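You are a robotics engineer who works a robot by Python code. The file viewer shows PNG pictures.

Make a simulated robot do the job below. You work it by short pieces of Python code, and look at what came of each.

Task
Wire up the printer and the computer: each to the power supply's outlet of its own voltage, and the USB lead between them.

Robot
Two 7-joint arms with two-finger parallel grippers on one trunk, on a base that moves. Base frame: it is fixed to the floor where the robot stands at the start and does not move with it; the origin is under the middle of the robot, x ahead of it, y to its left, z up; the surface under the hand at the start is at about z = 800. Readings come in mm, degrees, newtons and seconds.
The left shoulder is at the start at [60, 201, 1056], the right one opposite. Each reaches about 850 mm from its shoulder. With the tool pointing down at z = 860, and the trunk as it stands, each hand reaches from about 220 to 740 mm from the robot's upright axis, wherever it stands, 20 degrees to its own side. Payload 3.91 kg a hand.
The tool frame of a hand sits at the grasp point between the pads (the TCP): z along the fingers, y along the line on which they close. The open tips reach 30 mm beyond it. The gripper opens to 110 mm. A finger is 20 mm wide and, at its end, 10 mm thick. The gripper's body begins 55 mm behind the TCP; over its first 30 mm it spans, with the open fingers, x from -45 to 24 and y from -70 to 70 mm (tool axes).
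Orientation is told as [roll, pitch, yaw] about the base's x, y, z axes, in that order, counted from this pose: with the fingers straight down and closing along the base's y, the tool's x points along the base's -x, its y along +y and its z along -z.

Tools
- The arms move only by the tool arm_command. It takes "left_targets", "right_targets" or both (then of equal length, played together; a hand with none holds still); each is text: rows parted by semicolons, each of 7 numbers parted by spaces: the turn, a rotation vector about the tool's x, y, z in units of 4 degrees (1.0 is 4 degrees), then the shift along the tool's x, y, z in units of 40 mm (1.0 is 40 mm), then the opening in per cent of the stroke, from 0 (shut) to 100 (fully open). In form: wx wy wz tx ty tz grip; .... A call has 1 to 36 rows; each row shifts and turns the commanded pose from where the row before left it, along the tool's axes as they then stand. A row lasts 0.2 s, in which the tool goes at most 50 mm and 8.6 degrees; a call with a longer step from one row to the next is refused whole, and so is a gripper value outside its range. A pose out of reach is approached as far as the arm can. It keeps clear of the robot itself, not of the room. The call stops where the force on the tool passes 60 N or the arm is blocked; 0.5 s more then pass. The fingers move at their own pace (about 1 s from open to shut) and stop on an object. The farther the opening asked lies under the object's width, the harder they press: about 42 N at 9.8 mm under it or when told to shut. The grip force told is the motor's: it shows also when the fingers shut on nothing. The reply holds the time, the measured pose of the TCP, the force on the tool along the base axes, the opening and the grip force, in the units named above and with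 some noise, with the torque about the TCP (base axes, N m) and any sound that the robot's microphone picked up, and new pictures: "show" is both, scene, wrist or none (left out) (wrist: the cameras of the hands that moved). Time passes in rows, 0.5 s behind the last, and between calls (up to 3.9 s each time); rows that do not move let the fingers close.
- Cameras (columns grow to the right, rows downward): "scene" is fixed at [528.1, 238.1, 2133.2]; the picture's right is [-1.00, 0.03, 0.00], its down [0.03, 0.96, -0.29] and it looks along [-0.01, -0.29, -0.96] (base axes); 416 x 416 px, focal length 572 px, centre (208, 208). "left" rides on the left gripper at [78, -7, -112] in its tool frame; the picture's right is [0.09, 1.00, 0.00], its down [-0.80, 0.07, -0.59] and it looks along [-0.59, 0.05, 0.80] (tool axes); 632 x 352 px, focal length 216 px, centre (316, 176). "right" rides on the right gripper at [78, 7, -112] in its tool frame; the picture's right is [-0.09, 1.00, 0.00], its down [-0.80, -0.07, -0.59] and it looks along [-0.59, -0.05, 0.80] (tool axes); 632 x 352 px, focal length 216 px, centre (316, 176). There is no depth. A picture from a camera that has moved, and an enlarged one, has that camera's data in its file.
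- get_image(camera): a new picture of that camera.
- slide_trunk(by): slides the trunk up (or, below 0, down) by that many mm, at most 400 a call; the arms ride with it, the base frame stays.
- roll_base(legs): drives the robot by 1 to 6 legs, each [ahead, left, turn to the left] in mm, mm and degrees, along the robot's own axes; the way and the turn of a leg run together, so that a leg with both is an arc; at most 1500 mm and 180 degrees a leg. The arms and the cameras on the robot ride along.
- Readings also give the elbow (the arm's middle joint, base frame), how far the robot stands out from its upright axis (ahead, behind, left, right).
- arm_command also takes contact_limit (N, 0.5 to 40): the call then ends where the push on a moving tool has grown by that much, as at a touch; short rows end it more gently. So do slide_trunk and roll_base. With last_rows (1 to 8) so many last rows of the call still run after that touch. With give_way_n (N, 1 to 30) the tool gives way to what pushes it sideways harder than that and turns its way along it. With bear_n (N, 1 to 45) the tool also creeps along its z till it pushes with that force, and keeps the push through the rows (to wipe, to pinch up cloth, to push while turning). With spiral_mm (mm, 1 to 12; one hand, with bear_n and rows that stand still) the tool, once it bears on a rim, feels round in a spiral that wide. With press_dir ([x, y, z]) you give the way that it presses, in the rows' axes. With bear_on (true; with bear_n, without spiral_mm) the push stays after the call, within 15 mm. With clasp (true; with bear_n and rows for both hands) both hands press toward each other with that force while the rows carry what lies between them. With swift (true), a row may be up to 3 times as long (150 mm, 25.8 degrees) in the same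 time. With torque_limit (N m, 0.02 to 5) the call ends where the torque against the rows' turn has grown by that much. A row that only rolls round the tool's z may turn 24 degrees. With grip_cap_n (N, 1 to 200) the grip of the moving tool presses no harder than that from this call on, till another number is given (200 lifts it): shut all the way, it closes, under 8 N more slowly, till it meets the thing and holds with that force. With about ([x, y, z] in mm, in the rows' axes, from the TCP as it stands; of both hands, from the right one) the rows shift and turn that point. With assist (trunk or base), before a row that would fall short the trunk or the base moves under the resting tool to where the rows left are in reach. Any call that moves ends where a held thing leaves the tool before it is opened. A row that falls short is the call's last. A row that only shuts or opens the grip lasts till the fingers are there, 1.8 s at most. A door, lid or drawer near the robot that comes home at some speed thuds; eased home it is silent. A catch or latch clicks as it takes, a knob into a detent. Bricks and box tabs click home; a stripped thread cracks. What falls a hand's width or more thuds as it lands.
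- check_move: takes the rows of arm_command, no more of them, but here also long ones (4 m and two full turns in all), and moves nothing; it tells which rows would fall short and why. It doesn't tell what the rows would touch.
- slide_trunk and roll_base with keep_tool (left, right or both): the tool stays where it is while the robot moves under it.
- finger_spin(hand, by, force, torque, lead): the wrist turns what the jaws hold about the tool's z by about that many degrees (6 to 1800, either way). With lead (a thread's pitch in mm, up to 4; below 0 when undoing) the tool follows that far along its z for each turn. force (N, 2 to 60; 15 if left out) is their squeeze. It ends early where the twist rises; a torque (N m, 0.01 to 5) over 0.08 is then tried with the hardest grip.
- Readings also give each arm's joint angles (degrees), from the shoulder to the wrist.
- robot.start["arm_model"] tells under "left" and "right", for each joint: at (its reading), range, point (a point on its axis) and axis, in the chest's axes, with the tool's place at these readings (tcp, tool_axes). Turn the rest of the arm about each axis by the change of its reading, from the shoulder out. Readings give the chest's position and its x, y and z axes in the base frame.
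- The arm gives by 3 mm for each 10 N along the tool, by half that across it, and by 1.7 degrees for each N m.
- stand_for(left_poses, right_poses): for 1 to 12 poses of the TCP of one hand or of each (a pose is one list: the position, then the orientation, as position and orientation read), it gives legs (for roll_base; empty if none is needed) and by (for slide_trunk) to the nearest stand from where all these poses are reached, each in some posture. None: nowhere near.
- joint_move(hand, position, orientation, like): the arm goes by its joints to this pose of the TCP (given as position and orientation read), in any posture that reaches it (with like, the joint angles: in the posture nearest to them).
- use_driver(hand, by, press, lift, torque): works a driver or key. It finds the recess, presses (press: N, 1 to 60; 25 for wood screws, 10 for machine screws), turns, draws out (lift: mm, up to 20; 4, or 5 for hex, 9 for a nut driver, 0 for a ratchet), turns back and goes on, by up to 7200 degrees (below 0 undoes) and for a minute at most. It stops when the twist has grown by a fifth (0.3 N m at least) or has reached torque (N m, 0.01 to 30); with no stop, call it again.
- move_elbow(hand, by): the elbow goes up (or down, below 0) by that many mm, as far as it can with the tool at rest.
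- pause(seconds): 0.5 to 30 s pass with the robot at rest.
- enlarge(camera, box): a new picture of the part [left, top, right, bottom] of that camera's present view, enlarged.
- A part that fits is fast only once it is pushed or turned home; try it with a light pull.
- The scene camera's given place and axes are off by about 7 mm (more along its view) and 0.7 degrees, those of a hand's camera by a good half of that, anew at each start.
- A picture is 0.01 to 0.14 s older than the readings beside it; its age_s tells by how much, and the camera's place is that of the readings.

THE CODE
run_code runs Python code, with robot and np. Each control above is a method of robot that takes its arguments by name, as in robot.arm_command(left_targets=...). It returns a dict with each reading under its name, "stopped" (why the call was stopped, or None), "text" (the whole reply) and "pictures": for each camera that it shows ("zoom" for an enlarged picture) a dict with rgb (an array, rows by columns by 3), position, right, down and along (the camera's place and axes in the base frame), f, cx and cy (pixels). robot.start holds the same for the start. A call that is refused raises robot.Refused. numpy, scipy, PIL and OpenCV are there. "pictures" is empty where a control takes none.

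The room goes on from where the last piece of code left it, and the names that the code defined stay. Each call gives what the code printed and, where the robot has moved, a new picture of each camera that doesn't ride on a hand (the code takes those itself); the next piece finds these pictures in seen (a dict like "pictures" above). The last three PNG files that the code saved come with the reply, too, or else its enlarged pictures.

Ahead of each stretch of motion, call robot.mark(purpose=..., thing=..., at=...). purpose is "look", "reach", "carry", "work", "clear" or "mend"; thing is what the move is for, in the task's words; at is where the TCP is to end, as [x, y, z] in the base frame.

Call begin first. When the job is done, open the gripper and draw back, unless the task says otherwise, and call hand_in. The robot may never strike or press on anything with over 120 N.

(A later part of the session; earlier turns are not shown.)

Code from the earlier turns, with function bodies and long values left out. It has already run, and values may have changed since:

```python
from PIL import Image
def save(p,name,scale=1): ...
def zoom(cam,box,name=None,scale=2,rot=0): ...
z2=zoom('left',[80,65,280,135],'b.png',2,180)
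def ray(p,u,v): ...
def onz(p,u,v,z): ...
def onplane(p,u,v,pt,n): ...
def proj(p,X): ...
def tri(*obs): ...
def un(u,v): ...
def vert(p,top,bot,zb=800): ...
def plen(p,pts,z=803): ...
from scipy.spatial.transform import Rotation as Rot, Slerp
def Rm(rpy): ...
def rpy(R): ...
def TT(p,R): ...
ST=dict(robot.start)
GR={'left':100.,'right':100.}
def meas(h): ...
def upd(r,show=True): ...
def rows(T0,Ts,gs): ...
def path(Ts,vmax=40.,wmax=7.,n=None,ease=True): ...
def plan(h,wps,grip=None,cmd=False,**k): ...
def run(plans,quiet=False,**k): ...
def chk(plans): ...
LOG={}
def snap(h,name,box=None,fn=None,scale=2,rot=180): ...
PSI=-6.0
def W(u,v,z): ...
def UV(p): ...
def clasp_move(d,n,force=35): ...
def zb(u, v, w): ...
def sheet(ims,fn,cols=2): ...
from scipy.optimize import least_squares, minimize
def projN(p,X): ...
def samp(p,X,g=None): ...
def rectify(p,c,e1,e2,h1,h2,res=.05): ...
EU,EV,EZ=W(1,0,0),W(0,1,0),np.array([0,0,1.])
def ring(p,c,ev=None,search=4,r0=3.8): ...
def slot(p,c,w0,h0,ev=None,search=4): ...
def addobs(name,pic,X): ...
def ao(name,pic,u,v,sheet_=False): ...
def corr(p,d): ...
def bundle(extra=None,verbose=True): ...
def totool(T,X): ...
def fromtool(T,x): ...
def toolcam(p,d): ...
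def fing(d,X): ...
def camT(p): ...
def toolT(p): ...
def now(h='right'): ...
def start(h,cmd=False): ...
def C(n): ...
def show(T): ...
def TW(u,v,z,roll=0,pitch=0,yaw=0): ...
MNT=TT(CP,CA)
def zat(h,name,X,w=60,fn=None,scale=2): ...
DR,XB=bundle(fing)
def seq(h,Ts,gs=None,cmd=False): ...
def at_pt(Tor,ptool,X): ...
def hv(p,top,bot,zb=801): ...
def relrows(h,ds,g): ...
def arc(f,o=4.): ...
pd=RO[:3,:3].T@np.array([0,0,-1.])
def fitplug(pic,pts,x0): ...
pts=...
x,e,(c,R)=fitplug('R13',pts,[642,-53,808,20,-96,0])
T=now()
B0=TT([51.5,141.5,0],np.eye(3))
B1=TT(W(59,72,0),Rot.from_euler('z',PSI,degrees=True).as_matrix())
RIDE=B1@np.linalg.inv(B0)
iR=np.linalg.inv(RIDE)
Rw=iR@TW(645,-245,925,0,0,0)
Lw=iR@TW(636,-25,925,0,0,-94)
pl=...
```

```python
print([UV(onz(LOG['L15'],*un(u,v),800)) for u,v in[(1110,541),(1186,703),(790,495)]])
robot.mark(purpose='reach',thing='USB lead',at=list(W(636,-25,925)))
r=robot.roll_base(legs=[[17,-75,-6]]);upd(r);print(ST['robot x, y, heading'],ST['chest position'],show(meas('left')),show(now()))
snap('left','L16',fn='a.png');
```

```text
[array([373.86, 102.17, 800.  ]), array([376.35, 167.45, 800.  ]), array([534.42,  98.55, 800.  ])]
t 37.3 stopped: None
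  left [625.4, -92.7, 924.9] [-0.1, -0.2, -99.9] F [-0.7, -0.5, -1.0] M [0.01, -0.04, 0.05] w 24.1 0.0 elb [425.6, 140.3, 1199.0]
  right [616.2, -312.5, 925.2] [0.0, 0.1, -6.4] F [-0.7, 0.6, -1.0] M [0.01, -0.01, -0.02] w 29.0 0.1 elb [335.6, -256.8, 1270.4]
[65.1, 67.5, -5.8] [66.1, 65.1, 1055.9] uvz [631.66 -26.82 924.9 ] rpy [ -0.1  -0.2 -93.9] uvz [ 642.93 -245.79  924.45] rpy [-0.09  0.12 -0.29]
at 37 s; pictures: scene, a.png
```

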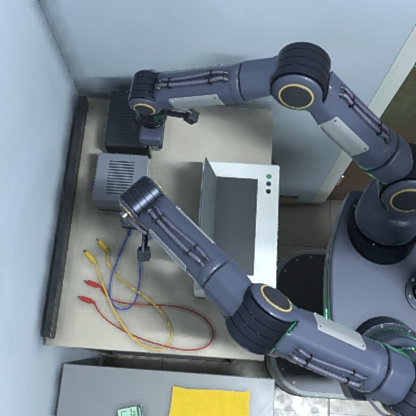

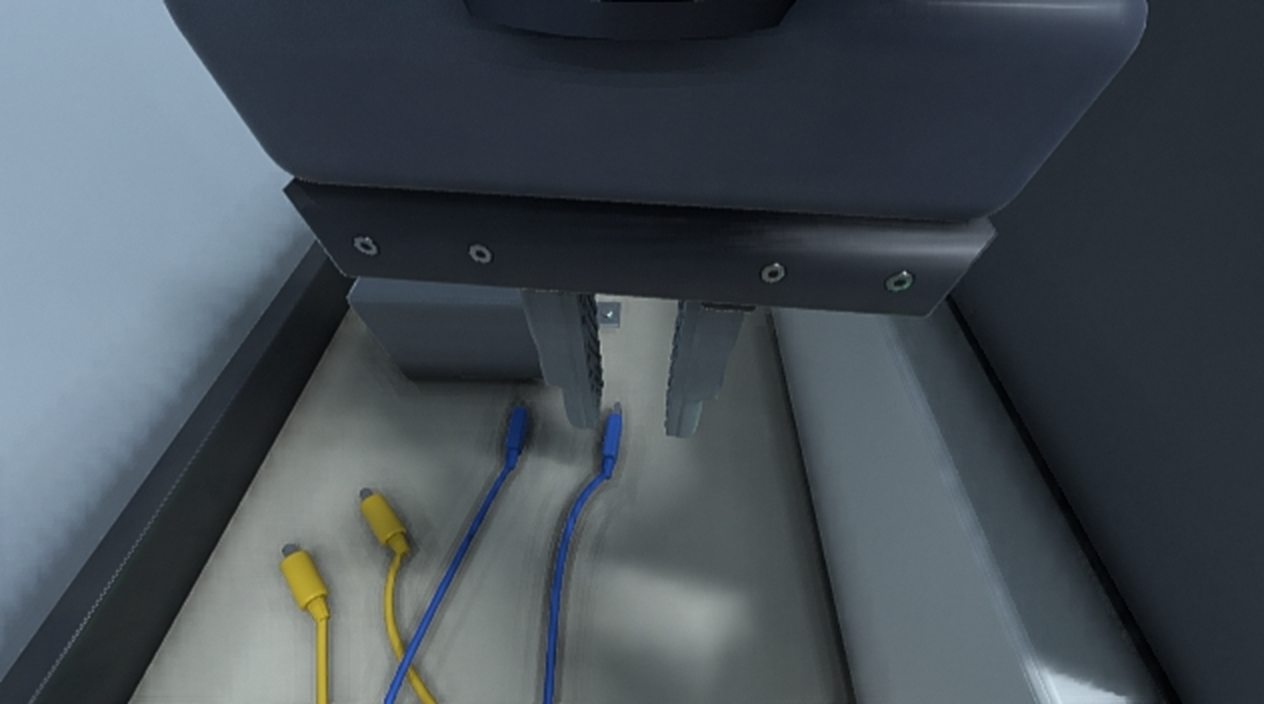

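```python
snap('left','L16f',zb(630,425,90),fn='a.png')
snap('left','L16s',zb(610,316,40),fn='b.png')
Image.fromarray(LOG['L1z']['rgb'][::-1,::-1]).resize((1264,704)).crop((0,0,632,352)).resize((1264,704),Image.LANCZOS).save('c.png')
p=C('R14');print(np.array([UV(onz(p,*un(u,v),z)) for u,v,z in[(612,170,815),(643,495,815),(505,146,815.7),(532,490,815.7),(535,43,813.5)]]))
A_=[];P_=[]
for n,p in LOG.items():
    if p['hand']=='left' and 'T' in p:
        T=p['T'];A_.append(T[:3,:3].T@np.c_[p['right'],p['down'],p['along']]);P_.append(totool(T,p['position']));print(n,P_[-1])
U,_,Vt=np.linalg.svd(np.mean(A_,0));CAL=U@Vt;CPL=np.array([78.,-7,-112]);print(CAL)
```

```text
[[637.44 -63.62 815.  ]
 [640.11 -40.87 815.  ]
 [644.74 -64.65 815.7 ]
 [647.23 -40.95 815.7 ]
 [640.18 -74.56 813.5 ]]
L1 [  77.18   -6.63 -110.17]
L1z [  77.18   -6.63 -110.17]
L2 [  79.22   -7.03 -111.53]
L5 [  78.97   -9.06 -111.99]
L15 [  79.35   -7.08 -108.7 ]
L16 [  77.86   -5.53 -111.56]
L16f [  77.86   -5.53 -111.56]
L16s [  77.86   -5.53 -111.56]
[[ 0.09 -0.8  -0.59]
 [ 1.    0.07  0.05]
 [-0.   -0.59  0.8 ]]
at 37 s; pictures: a.png, b.png, c.png
```

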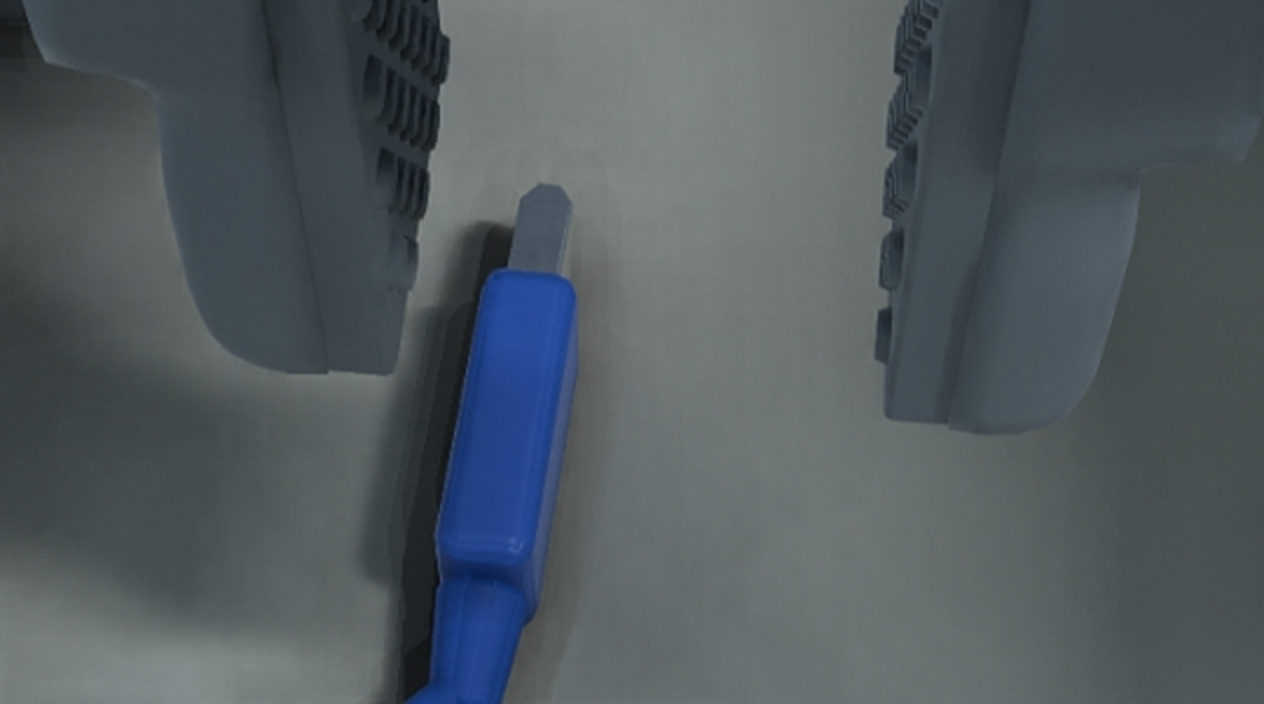

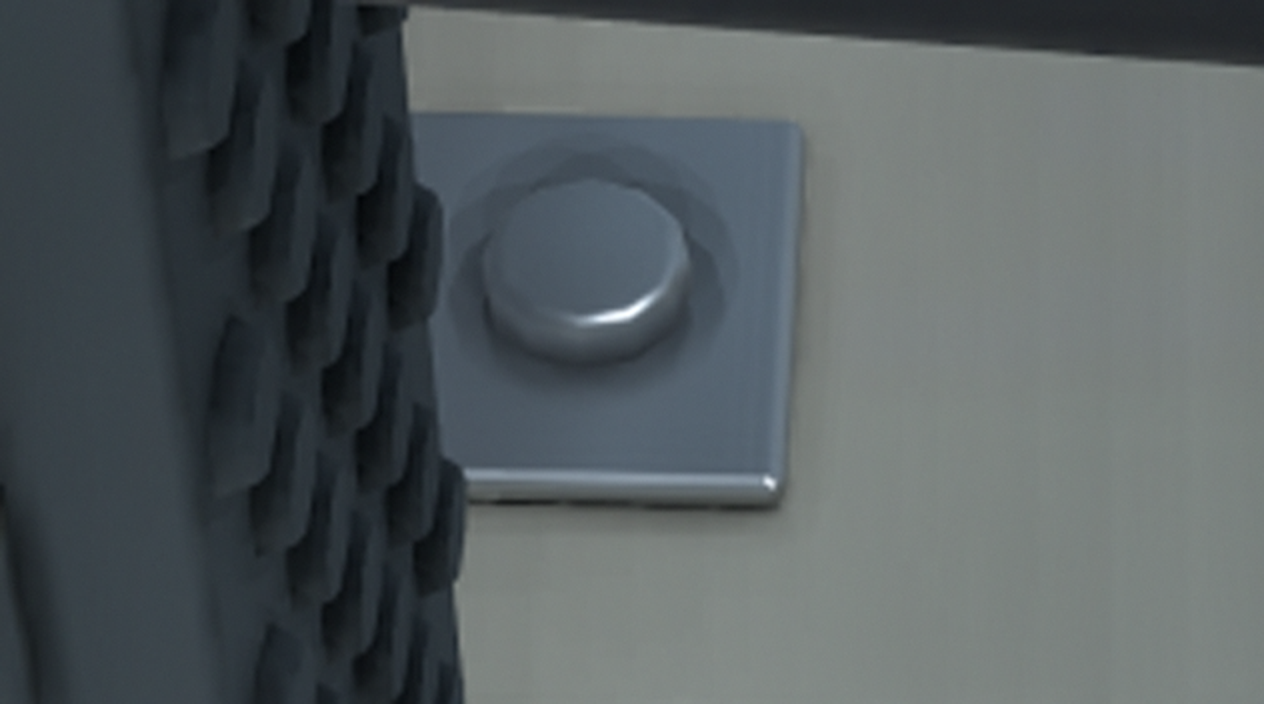

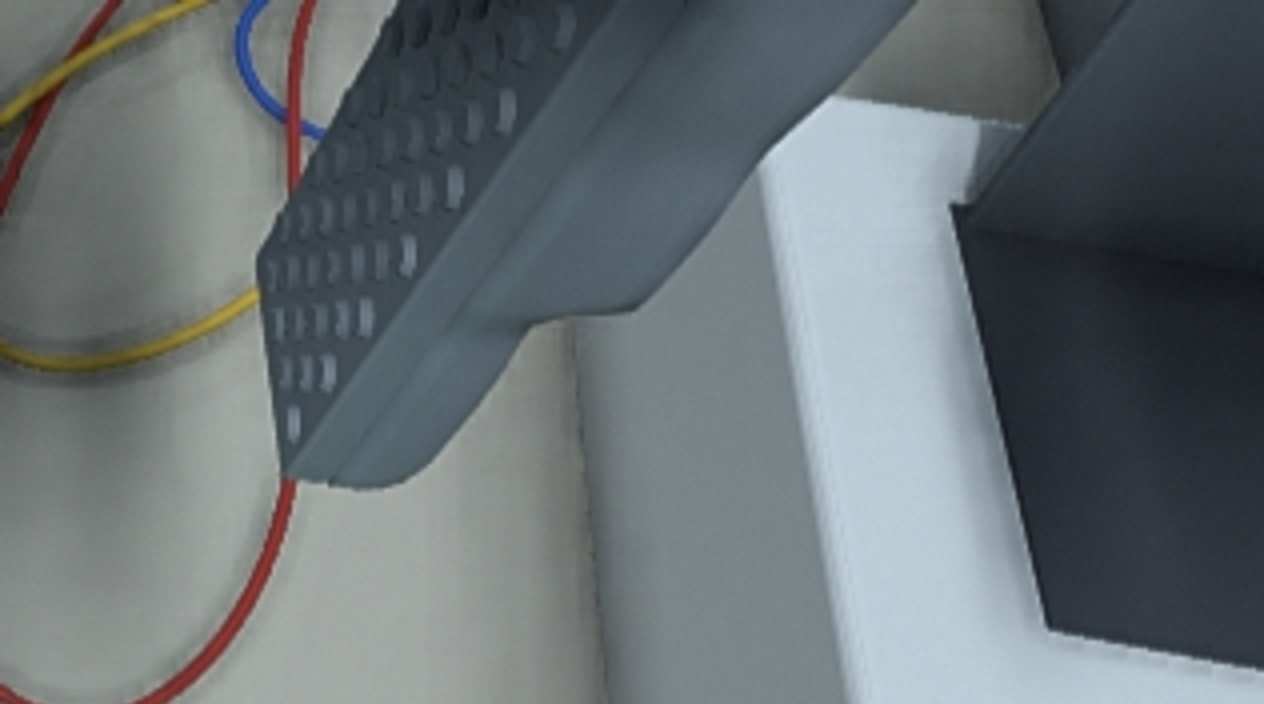

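```python
MNTL=TT(CPL,CAL)
LOG['z2']=dict(z2,hand='left')
def toolcamL(p,d):
    q=dict(p);q.update(position=CPL,right=CAL[:,0],down=CAL[:,1],along=CAL[:,2]);return corr(q,d)
FL_=[('L16f',24.1,1,1,(393,375)),('L16f',24.1,1,-1,(884,418)),('L1z',110.2,1,-1,(143,238)),('L1z',110.2,-1,-1,(128,130)),('z2',110.2,1,-1,(256,166)),('z2',110.2,-1,-1,(240,20))]
WL=[('L16s',XB['scr1'],(587,250)),('L16s',XB['br1a'],(783,492)),('L16f',W(640.18,-74.56,813.5),(546,184)),('L16f',W(643.7,-40.5,815.7),(483,555)),
    ('z2',XB['green'],(1076,298)),('z2',XB['panel'],(1019,209)),('L1z',XB['panel'],(1176,436)),('L1z',XB['green'],(1243,515))]
def resL(d):
    out=[d[:3]/3,d[3:]/.35]
    for pic,w,sx,sy,uv in FL_:
        q=toolcamL(LOG[pic],d);out.append((proj(q,[sx*9.64,sy*(w/2+.91),28.36])-un(*uv))/(q['f']*.25/147))
    for pic,X,uv in WL:
        q=corr(LOG[pic],d);out.append((proj(q,X)-un(*uv))/(q['f']*1.5/np.linalg.norm(X-q['position'])))
    return np.concatenate(out)
s=least_squares(resL,np.zeros(6));DL=s.x;print(DL,s.fun,np.sqrt(np.diag(np.linalg.inv(s.jac.T@s.jac))))
def C(n): return corr(LOG[n],DR if LOG[n]['hand']=='right' else DL)
def toolT(p): return camT(p)@np.linalg.inv(MNT if p['hand']=='right' else MNTL)
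def now(h='right'): return toolT(snap(h,'_now'))
def TC(n): return toolcam(LOG[n],DR) if LOG[n]['hand']=='right' else toolcamL(LOG[n],DL)
def zat(h,name,X,w=60,fn=None,scale=2):
    snap(h,'_tmp');p=C('_tmp') if h!='scene' else LOG['_tmp'];x,y=proj(p,X);H,Wd=p['rgb'].shape[:2];hh=w*H/Wd
    x=np.clip(x,w/2,Wd-w/2);y=np.clip(y,hh/2,H-hh/2)
    return snap(h,name,[x-w/2,y-hh/2,x+w/2,y+hh/2],fn=fn,scale=scale)
p=C('L16f');a=onz(p,*un(530,270),815.7);b=onz(p,*un(483,555),815.7);print(UV(a),UV(b),np.degrees(np.arctan2(*(UV(a)-UV(b))[[1,0]])),show(now('left')))
p=TC('L16');print([onplane(p,*un(u,v),[24,0,0],[1,0,0]) for u,v in[(345,275),(930,317),(284,190),(996,235),(162,0),(1146,25)]])
```

```text
[ 0.3   2.01 -3.92  0.35  0.05 -0.27] [ 0.1   0.67 -1.31  0.99  0.14 -0.76  1.25  0.16  0.21  0.24  0.5  -0.15
 -0.22  0.77 -1.17 -0.49 -0.08  0.19 -1.38 -0.78 -1.33 -0.88 -1.65 -1.48
 -1.61 -1.32  2.41  0.92  2.39  0.92 -0.97 -0.11 -0.84 -0.64] [0.19 0.47 0.6  0.17 0.07 0.09]
[643.62 -67.56 815.7 ] [646.15 -42.47 815.7 ] -95.76440498220744 uvz [633.1  -27.05 924.45] rpy [ -0.06  -0.19 -93.97]
[array([ 24.  ,  52.73, -58.8 ]), array([ 24.  , -54.74, -58.36]), array([ 24.  ,  52.57, -76.83]), array([ 24.  , -54.23, -76.27]), array([  24.  ,   50.62, -100.56]), array([  24.  ,  -51.81, -101.29])]
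at 37 s; pictures: none, as the robot has not moved
```

```python
def PF(u,v,z,yaw,roll):
    return TT(W(u,v,z),Rot.from_euler('xz',[roll,yaw+PSI],degrees=True).as_matrix())
PL=TT([4,24.2,0],np.c_[[-1,0,0],[0,0,-1],[0,-1,0]]);PR=TT([-21,0,21],np.c_[[-1,0,0],[0,1,0],[0,0,-1]])
def sh(T,d): Q=T.copy();Q[:3,3]+=T[:3,:3]@np.array(d,float);return Q
def up(T,d): Q=T.copy();Q[:3,3]+=W(*d);return Q
P0=PF(643.6,-67.2,808.2,-95.8,90);G=P0@PL;print(show(G))
PH=PF(680,-25,850,0,25);print(show(PH@PL),show(PH@PR))
T0=now('left')
chk({'left':(T0,[G,PF(655,-50,835,-60,75)@PL,PH@PL],[22,0,0])})
chk({'right':(now(),[sh(PH@PR,[0,0,-50]),PH@PR],[26,26])})
robot.mark(purpose='reach',thing='USB lead',at=list(G[:3,3]))
run({'left':plan('left',[up(G,[0,3,35]),G],22,vmax=35)});print(show(now('left')))
snap('left','L17',zb(630,415,110),fn='a.png')
p=TC('L17');print([onplane(p,*un(u,v),[0,0,16.7],[0,0,1]) for u,v in[(632,352)]])
```

```text
uvz [643.2  -71.18 832.4 ] rpy [  0.    0.  -95.8]
uvz [684.    -3.07 860.23] rpy [-65.   0.   0.] uvz [659.   -33.87 869.03] rpy [25.  0.  0.]
left hand would fall short: row 2, 3 (row 2: joint 4 at its end (1 is at the shoulder); short by 12.0 mm and 12.0 degrees; another posture of the arm reaches the last pose; with assist the robot looks for a place from which the rows are in reach)
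right hand would fall short: row 2 (row 2: the arm would meet the other arm; short by 16.0 mm and 0.0 degrees; the last pose is in reach with the trunk moved by -50.0 mm; with assist the robot looks for a place from which the rows are in reach)
t 39.4 stopped: None
  left [631.8, -137.1, 832.9] [0.0, -0.1, -101.7] F [0.3, 0.6, 0.6] M [-0.02, -0.01, 0.0] w 24.1 0.0 elb [430.4, 90.9, 1119.4]
  right [616.0, -311.7, 925.6] [0.0, 0.1, -6.3] F [0.0, -0.1, -0.2] M [0.02, -0.01, -0.01] w 29.0 0.1 elb [340.9, -254.1, 1268.0]
uvz [644.14 -70.63 831.32] rpy [ -0.01  -0.09 -95.58]
[array([ 9.18,  0.11, 16.7 ])]
at 39 s; pictures: scene, a.png
```

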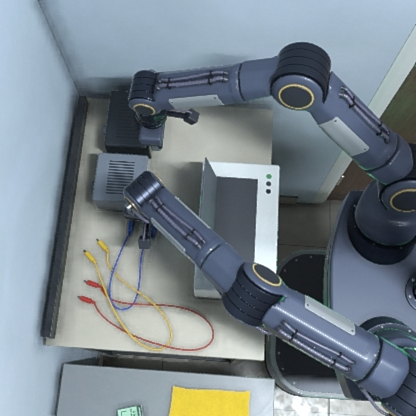

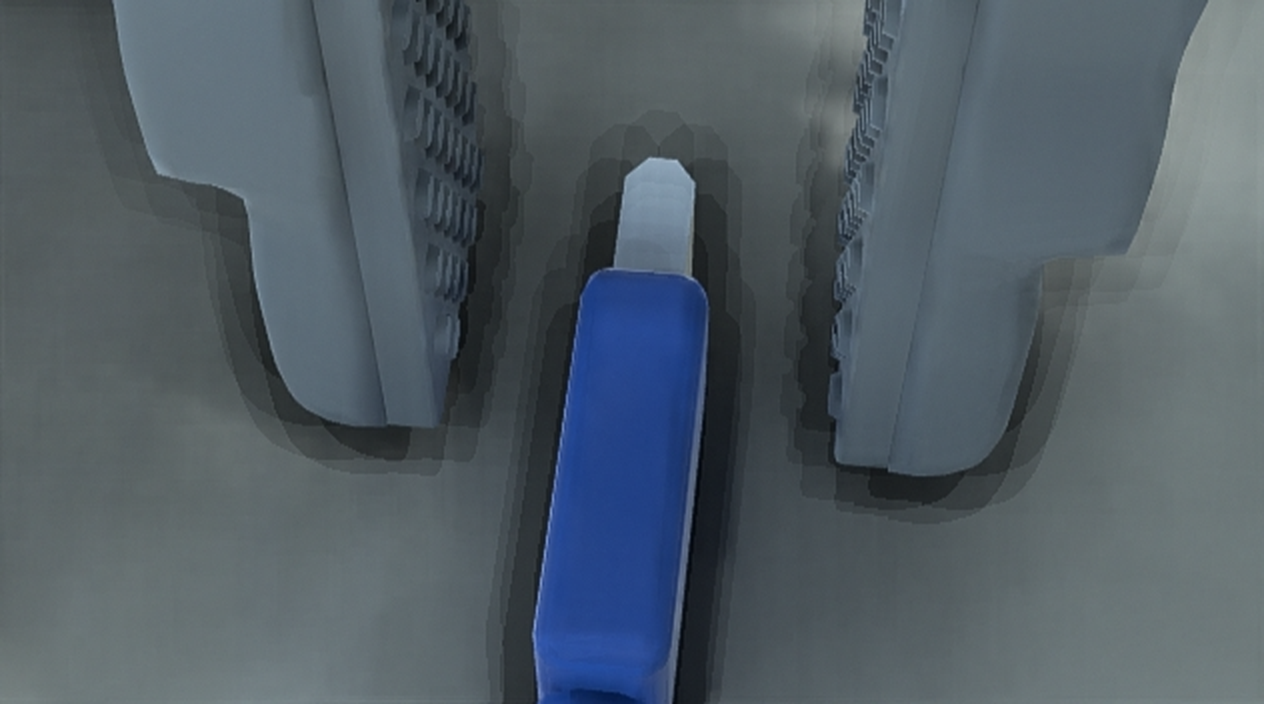

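```python
p=TC('L17')
for z in(15.5,16.5): print([onplane(p,*un(u,v),[0,0,z],[0,0,1]) for u,v in[(650,272),(660,158),(602,660),(582,300),(708,305)]])
print(ST['left_joint angles'])
def wrist(T): return fromtool(T,[0,0,-205])
SHL=lambda: np.array(ST['chest position'])+np.array(ST['chest axes']).T@np.array([58.6,201.6,0])
SHR=lambda: np.array(ST['chest position'])+np.array(ST['chest axes']).T@np.array([58.6,-201.2,0])
print(UV(SHL()),UV(SHR()))
PH=PF(672,-20,850,0,25)
wp=[PF(643,-55,828,-85,90)@PL,PF(648,-35,842,-45,88)@PL,PF(660,-24,848,-12,62)@PL,PH@PL]
pl={'left':plan('left',wp,0)}
print([int(np.linalg.norm(wrist(T)-SHL())) for T in pl['left'][1]]);chk(pl)
```

```text
[array([ 4.24, -0.53, 15.5 ]), array([-4.02, -0.41, 15.5 ]), array([28.96, -0.1 , 15.5 ]), array([ 6.57,  3.42, 15.5 ]), array([ 6.2 , -4.25, 15.5 ])]
[array([ 3.68, -0.48, 16.5 ]), array([-4.65, -0.36, 16.5 ]), array([28.58, -0.05, 16.5 ]), array([ 6.02,  3.49, 16.5 ]), array([ 5.65, -4.23, 16.5 ])]
[-26.9, 88.1, 17.1, 30.8, -35.9, 75.2, -53.0]
[ 117.41  273.78 1056.08] [ 117.54 -129.04 1055.59]
[627, 624, 621, 619, 619, 619, 619, 619, 620, 619, 617, 615, 611, 606, 601, 595, 589, 584, 579, 576, 575, 575]
every row is in reach
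at 39 s; pictures: scene
```

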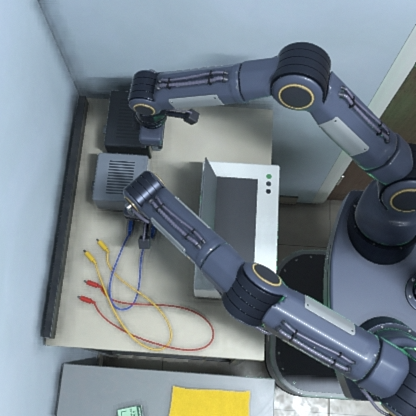

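```python
def grip(h,g,**k):
    r=robot.arm_command(**{h+'_targets':'0 0 0 0 0 0 %g'%g},**k);GR[h]=float(g);upd(r,False);print(h,'w',r[h+'_gripper_width'],'gf',r[h+'_grasp_force'],'F',r[h+'_contact_force'],r['stopped']);return r
robot.mark(purpose='reach',thing='USB lead',at=ST['left_position'])
grip('left',0)
robot.mark(purpose='carry',thing='USB lead',at=list((PH@PL)[:3,3]))
run({'left':plan('left',wp,0)});print(show(now('left')))
snap('left','L18',fn='a.png');snap('left','L18z',zb(630,415,110),fn='b.png')
HR=PH@PR
chk({'right':plan('right',[up(sh(HR,[0,0,-60]),[0,-50,0]),sh(HR,[0,0,-45]),HR],24)});
```

```text
left w 6.7 gf 41.9 F [0.6, -0.1, -0.2] None
t 45.7 stopped: None
  left [669.4, -67.7, 863.2] [-65.2, 0.1, -6.1] F [0.6, 0.0, 0.4] M [-0.01, -0.02, 0.02] w 6.7 41.8 elb [477.6, 312.8, 1067.4]
  right [614.8, -311.3, 926.2] [-0.1, 0.1, -6.3] F [0.2, 0.1, -0.8] M [0.01, -0.02, 0.0] w 29.0 0.0 elb [335.8, -257.4, 1270.8]
uvz [674.06   2.18 861.1 ] rpy [-65.08   0.12  -0.14]
every row is in reach
at 46 s; pictures: scene, a.png, b.png
```

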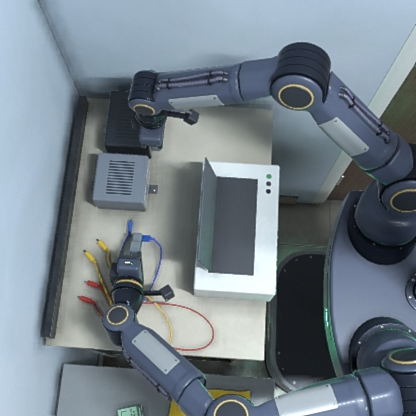

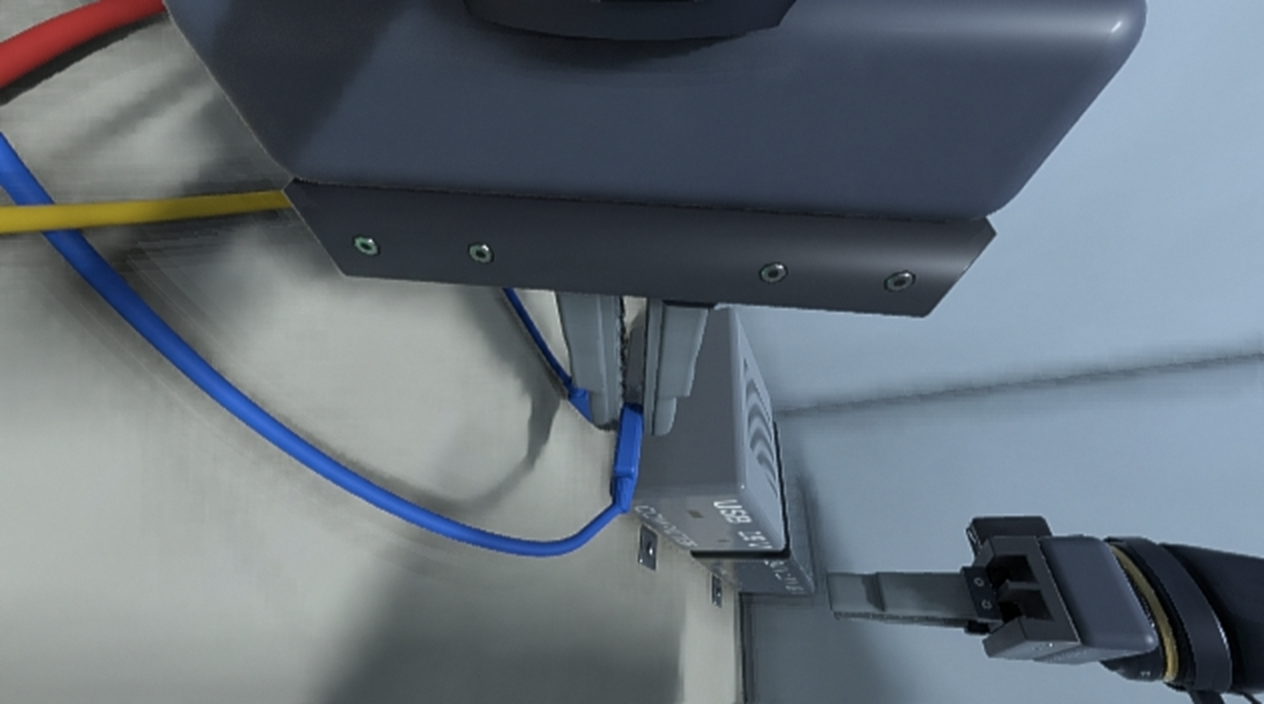

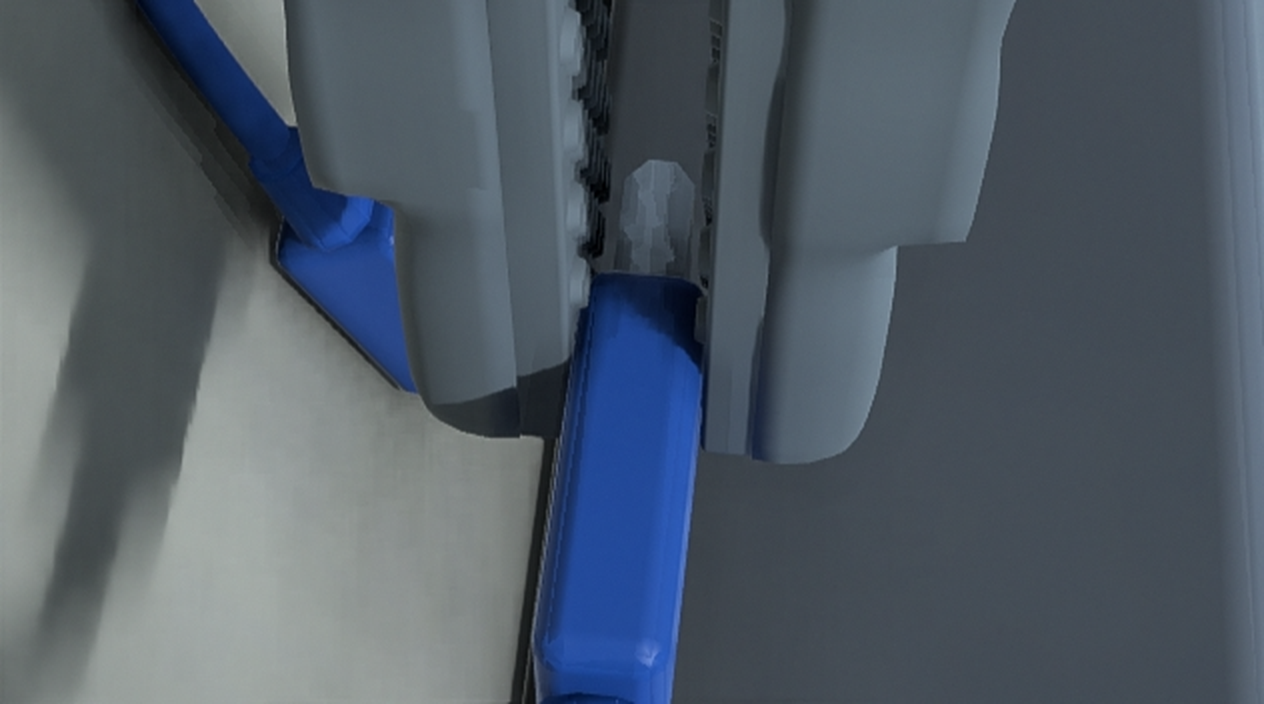

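```python
def avgT(h):
    a=now(h);b=meas(h);T=a.copy();T[:3,3]=(a[:3,3]+b[:3,3])/2;return T
PL[1,3]=23.7
PH=avgT('left')@np.linalg.inv(PL);HR=PH@PR;print(UV(PH[:3,3]),show(HR))
robot.mark(purpose='reach',thing='USB lead',at=list(HR[:3,3]))
run({'right':plan('right',[TW(646,-120,922,14,0,0),sh(HR,[0,0,-32])],24)});print(show(now()))
snap('right','R19',fn='a.png');zat('right','R19z',PH[:3,3]-8*EU,110,fn='b.png');snap('left','L19',[230,60,400,170],fn='c.png');
```

```text
[669.36 -19.07 852.17] uvz [648.38 -27.87 871.26] rpy [24.92  0.12 -0.14]
t 48.3 stopped: None
  left [670.7, -67.6, 859.9] [-65.2, 0.1, -6.1] F [-0.1, 0.4, -0.3] M [-0.01, -0.02, -0.02] w 6.7 41.9 elb [477.6, 318.6, 1065.5]
  right [643.1, -112.1, 902.0] [24.9, 0.2, -6.0] F [0.3, 0.2, -0.8] M [0.0, -0.02, 0.01] w 25.5 0.1 elb [365.2, -239.2, 1243.3]
uvz [649.63 -41.98 900.72] rpy [24.85  0.01  0.07]
at 48 s; pictures: scene, a.png, b.png, c.png
```

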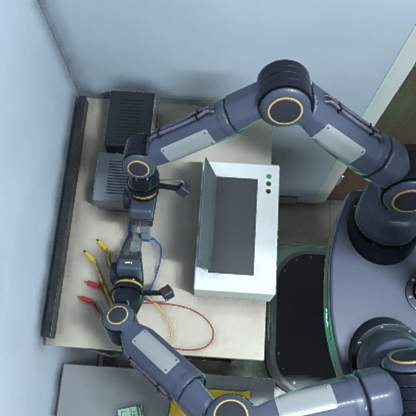

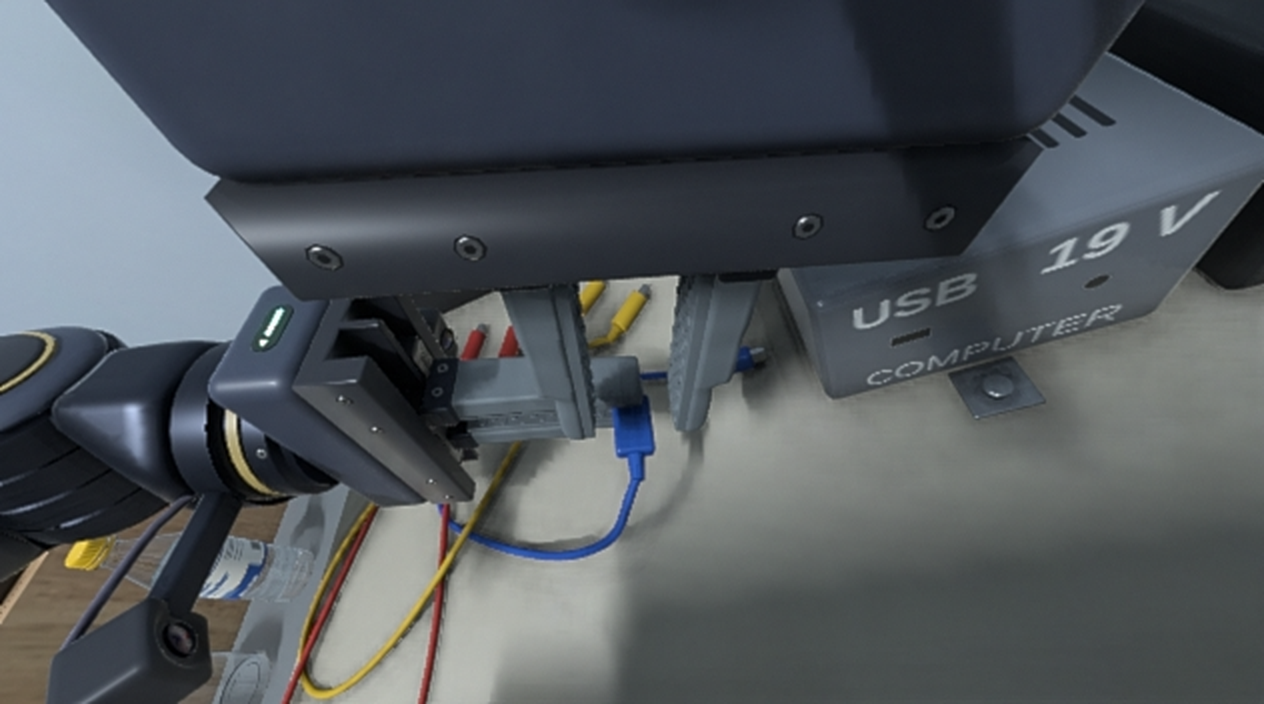

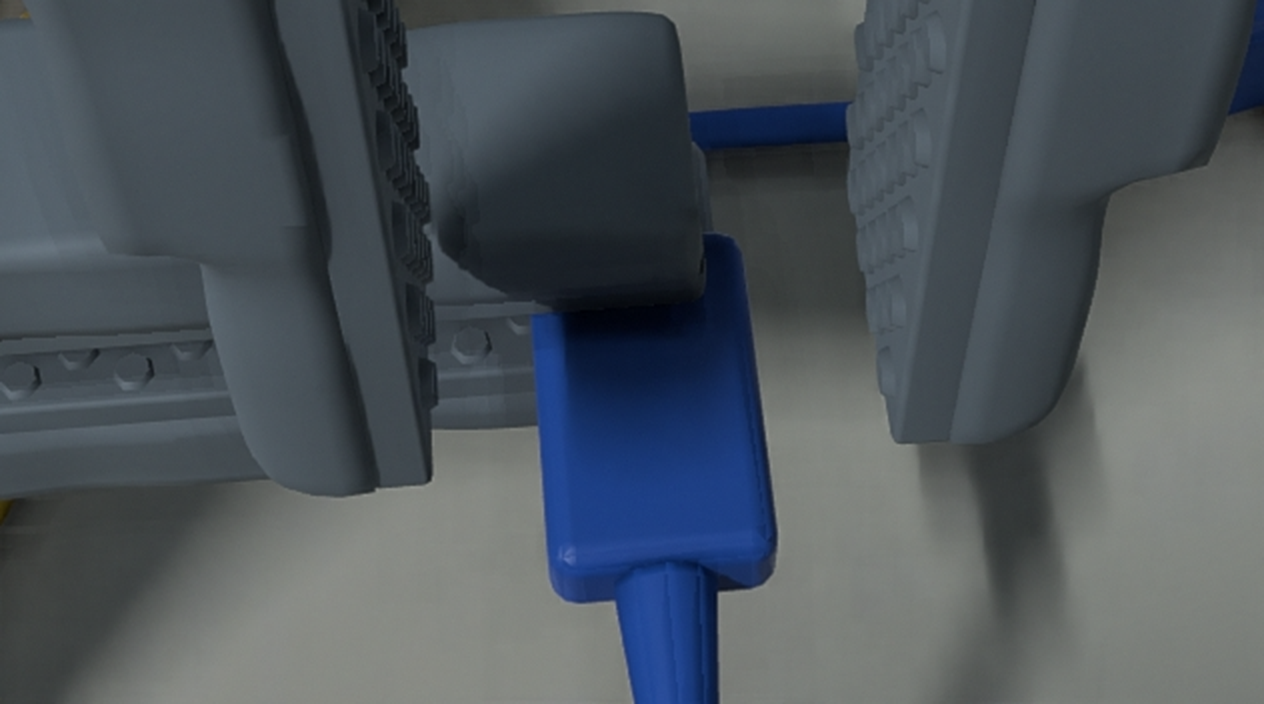

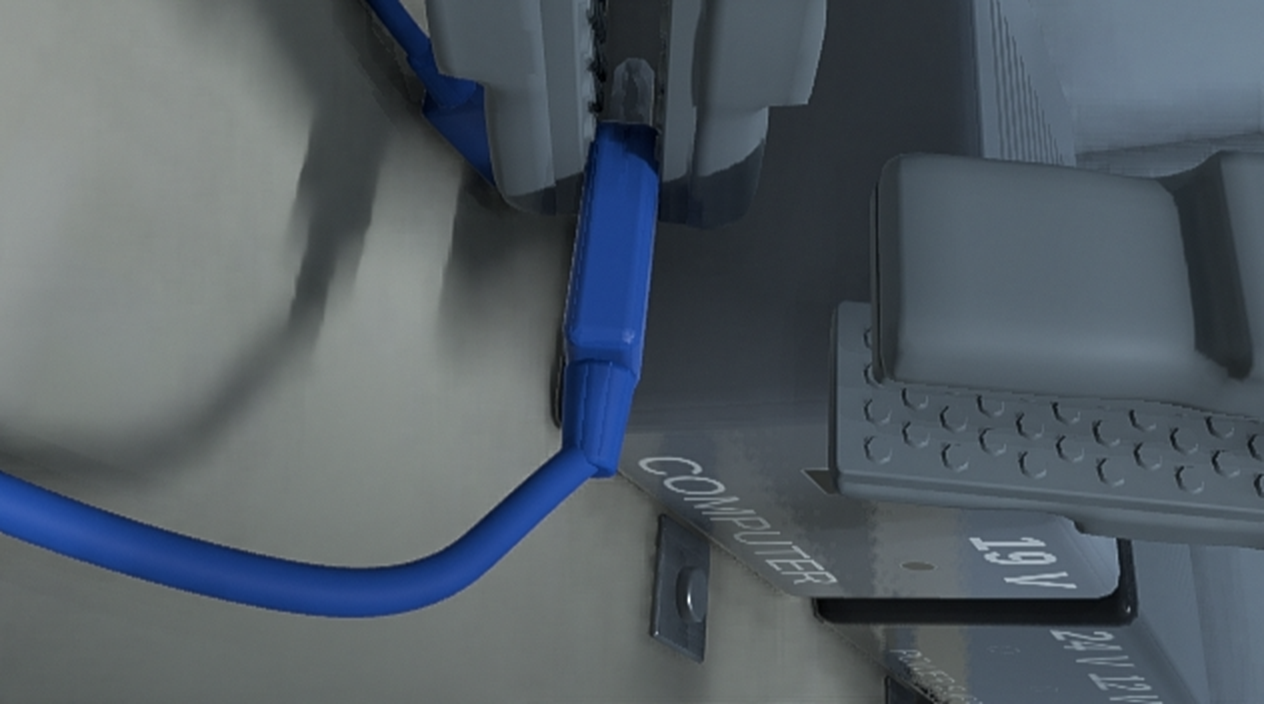

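```python
TR=toolT(LOG['R19z']);TL=toolT(LOG['L19']);REL0=np.linalg.inv(TR)@TL   # left tool in right tool
pr=TC('R19z');pl_=TC('L19')
PinL=np.linalg.inv(PL)
def res(d):
    REL=REL0.copy();REL[:3,3]+=d;P=REL@PinL;o=[]
    for q,uv in[((-25,7.8,3),(549,553)),((-25,-7.8,3),(777,540)),((0,-7.5,3.5),(733,236))]: o.append(proj(pr,fromtool(P,q))-un(*uv))
    for q,uv in[((9.64,-13.66,28.36),(833,490)),((-9.64,-13.66,28.36),(835,305))]: o.append(proj(pl_,totool(REL,q))-un(*uv))
    return np.concatenate(o)
s=least_squares(res,np.zeros(3));print(s.x,s.fun)
REL=REL0.copy();REL[:3,3]+=s.x;P=REL@PinL;print('plug in right tool',P, 'left finger rear edge',fromtool(REL,[9.64,0,15]))
print('gripper body half width',[onplane(TC('R19'),*un(u,v),[24,0,0],[1,0,0]) for u,v in[(298,300),(962,253)]])
```

```text
[ 1.36  0.33 -0.55] [ 0.8  -1.99  1.08  0.74  0.14  6.86 -2.95  7.08 -2.18 -0.32]
plug in right tool [[ -1.    -0.01  -0.   -19.99]
 [ -0.01   1.    -0.    -0.61]
 [  0.    -0.    -1.    54.33]
 [  0.     0.     0.     1.  ]] left finger rear edge [-14.4    8.13  54.31]
gripper body half width [array([ 24.  ,  53.42, -59.16]), array([ 24.  , -53.85, -59.22])]
at 48 s; pictures: none, as the robot has not moved
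```

```python
T0=now();G=sh(T0,[0,-0.6,33.3])
robot.mark(purpose='reach',thing='USB lead',at=list(G[:3,3]))
r=run({'right':plan('right',[G],24,vmax=14)})
snap('left','L20',[230,60,400,170],fn='c.png')
print(np.linalg.norm(ST['right_contact_force']))
if np.linalg.norm(ST['right_contact_force'])<3 and not r['stopped']:
    grip('right',0);print(ST['left_contact_force'],ST['left_wrist_torque'])
snap('right','R20',zb(635,410,110),fn='b.png');
```

```text
t 49.6 stopped: None
  left [670.7, -67.6, 859.9] [-65.2, 0.2, -6.1] F [0.2, -0.3, -0.2] M [0.01, 0.0, 0.02] w 6.7 42.3 elb [477.6, 318.6, 1065.5]
  right [644.1, -98.8, 871.2] [24.9, 0.2, -5.9] F [-0.8, -0.5, -0.6] M [-0.05, 0.02, 0.02] w 25.5 0.0 elb [379.9, -233.1, 1228.0]
1.118033988749895
right w 15.0 gf 42.8 F [0.0, 0.6, -0.3] None
[-0.2, -0.7, -0.2] [0.0, -0.01, -0.02]
at 51 s; pictures: scene, c.png, b.png
```

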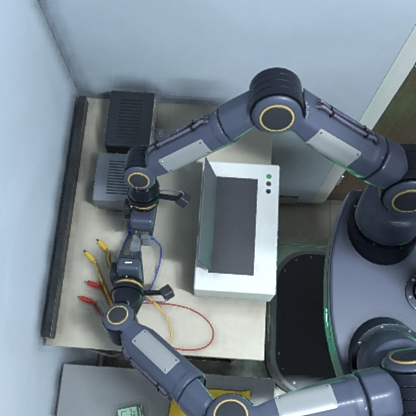

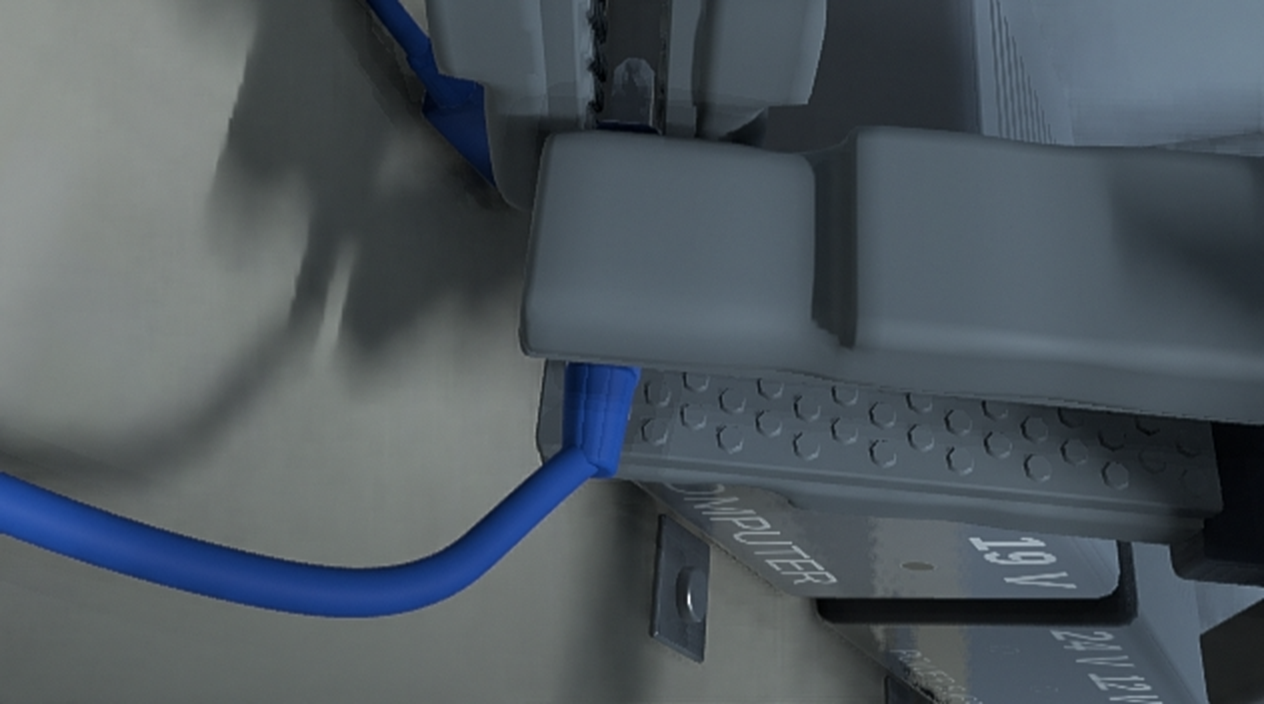

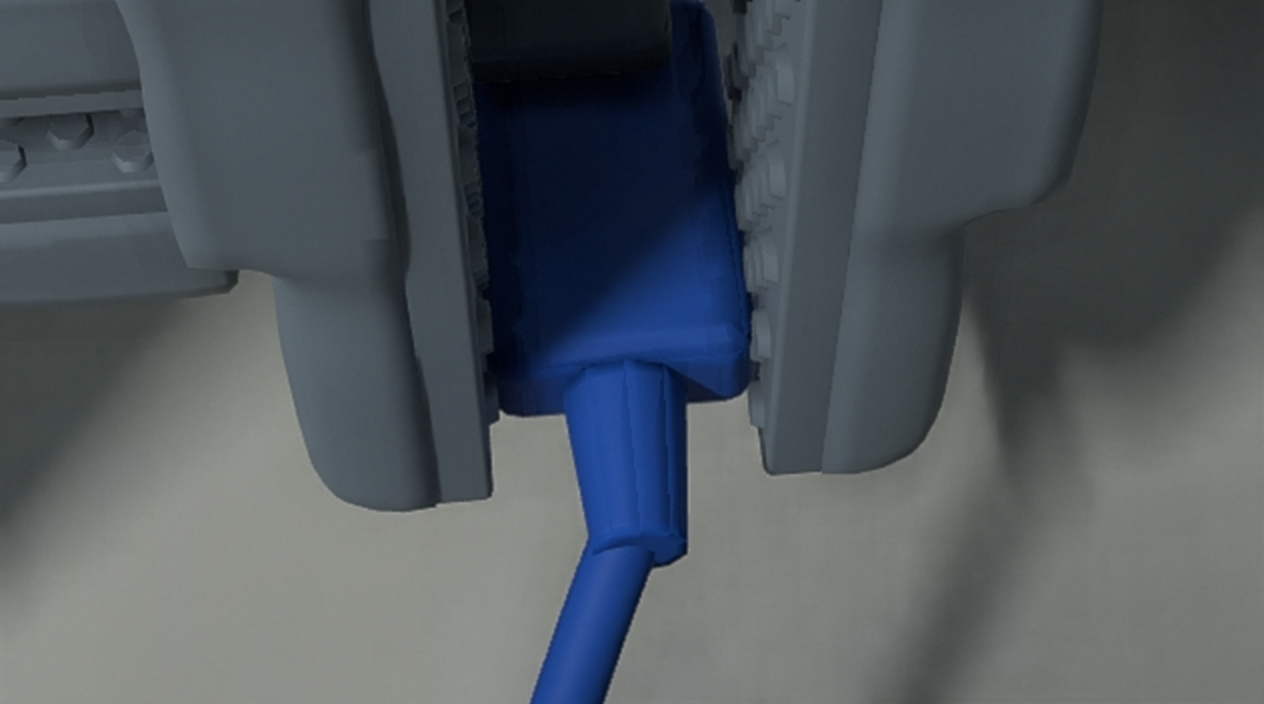

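```python
robot.mark(purpose='clear',thing='USB lead',at=list(sh(now('left'),[0,0,-45])[:3,3]))
grip('left',17)
run({'left':plan('left',[sh(now('left'),[0,0,-45])],17,vmax=25)})
snap('right','R21',zb(630,370,120),fn='a.png');snap('left','L21',fn='b.png')
p=snap('scene','S21',[125,140,225,240],fn='c.png')
print([UV(onz(LOG['S5'],u/2,v/2,z)) for u,v,z in[(497,302,1015),(467,733,1015),(250,520,800),(277,303,800)]])
```

```text
left w 18.7 gf 0.0 F [0.1, -0.5, 0.4] None
t 52.6 stopped: None
  left [673.5, -27.3, 881.7] [-65.2, 0.0, -6.1] F [0.0, -0.3, -0.5] M [-0.04, 0.01, 0.01] w 18.7 0.0 elb [465.4, 346.9, 1084.2]
  right [645.2, -98.2, 871.4] [24.9, 0.2, -6.0] F [0.5, -0.3, -0.8] M [-0.04, 0.01, -0.01] w 15.0 42.0 elb [378.5, -231.4, 1230.5]
[array([ 539.88, -157.73, 1015.  ]), array([ 538.02,   64.06, 1015.  ]), array([681.74, -97.13, 800.  ]), array([ 679.61, -234.11,  800.  ])]
at 53 s; pictures: scene, a.png, b.png, c.png
```

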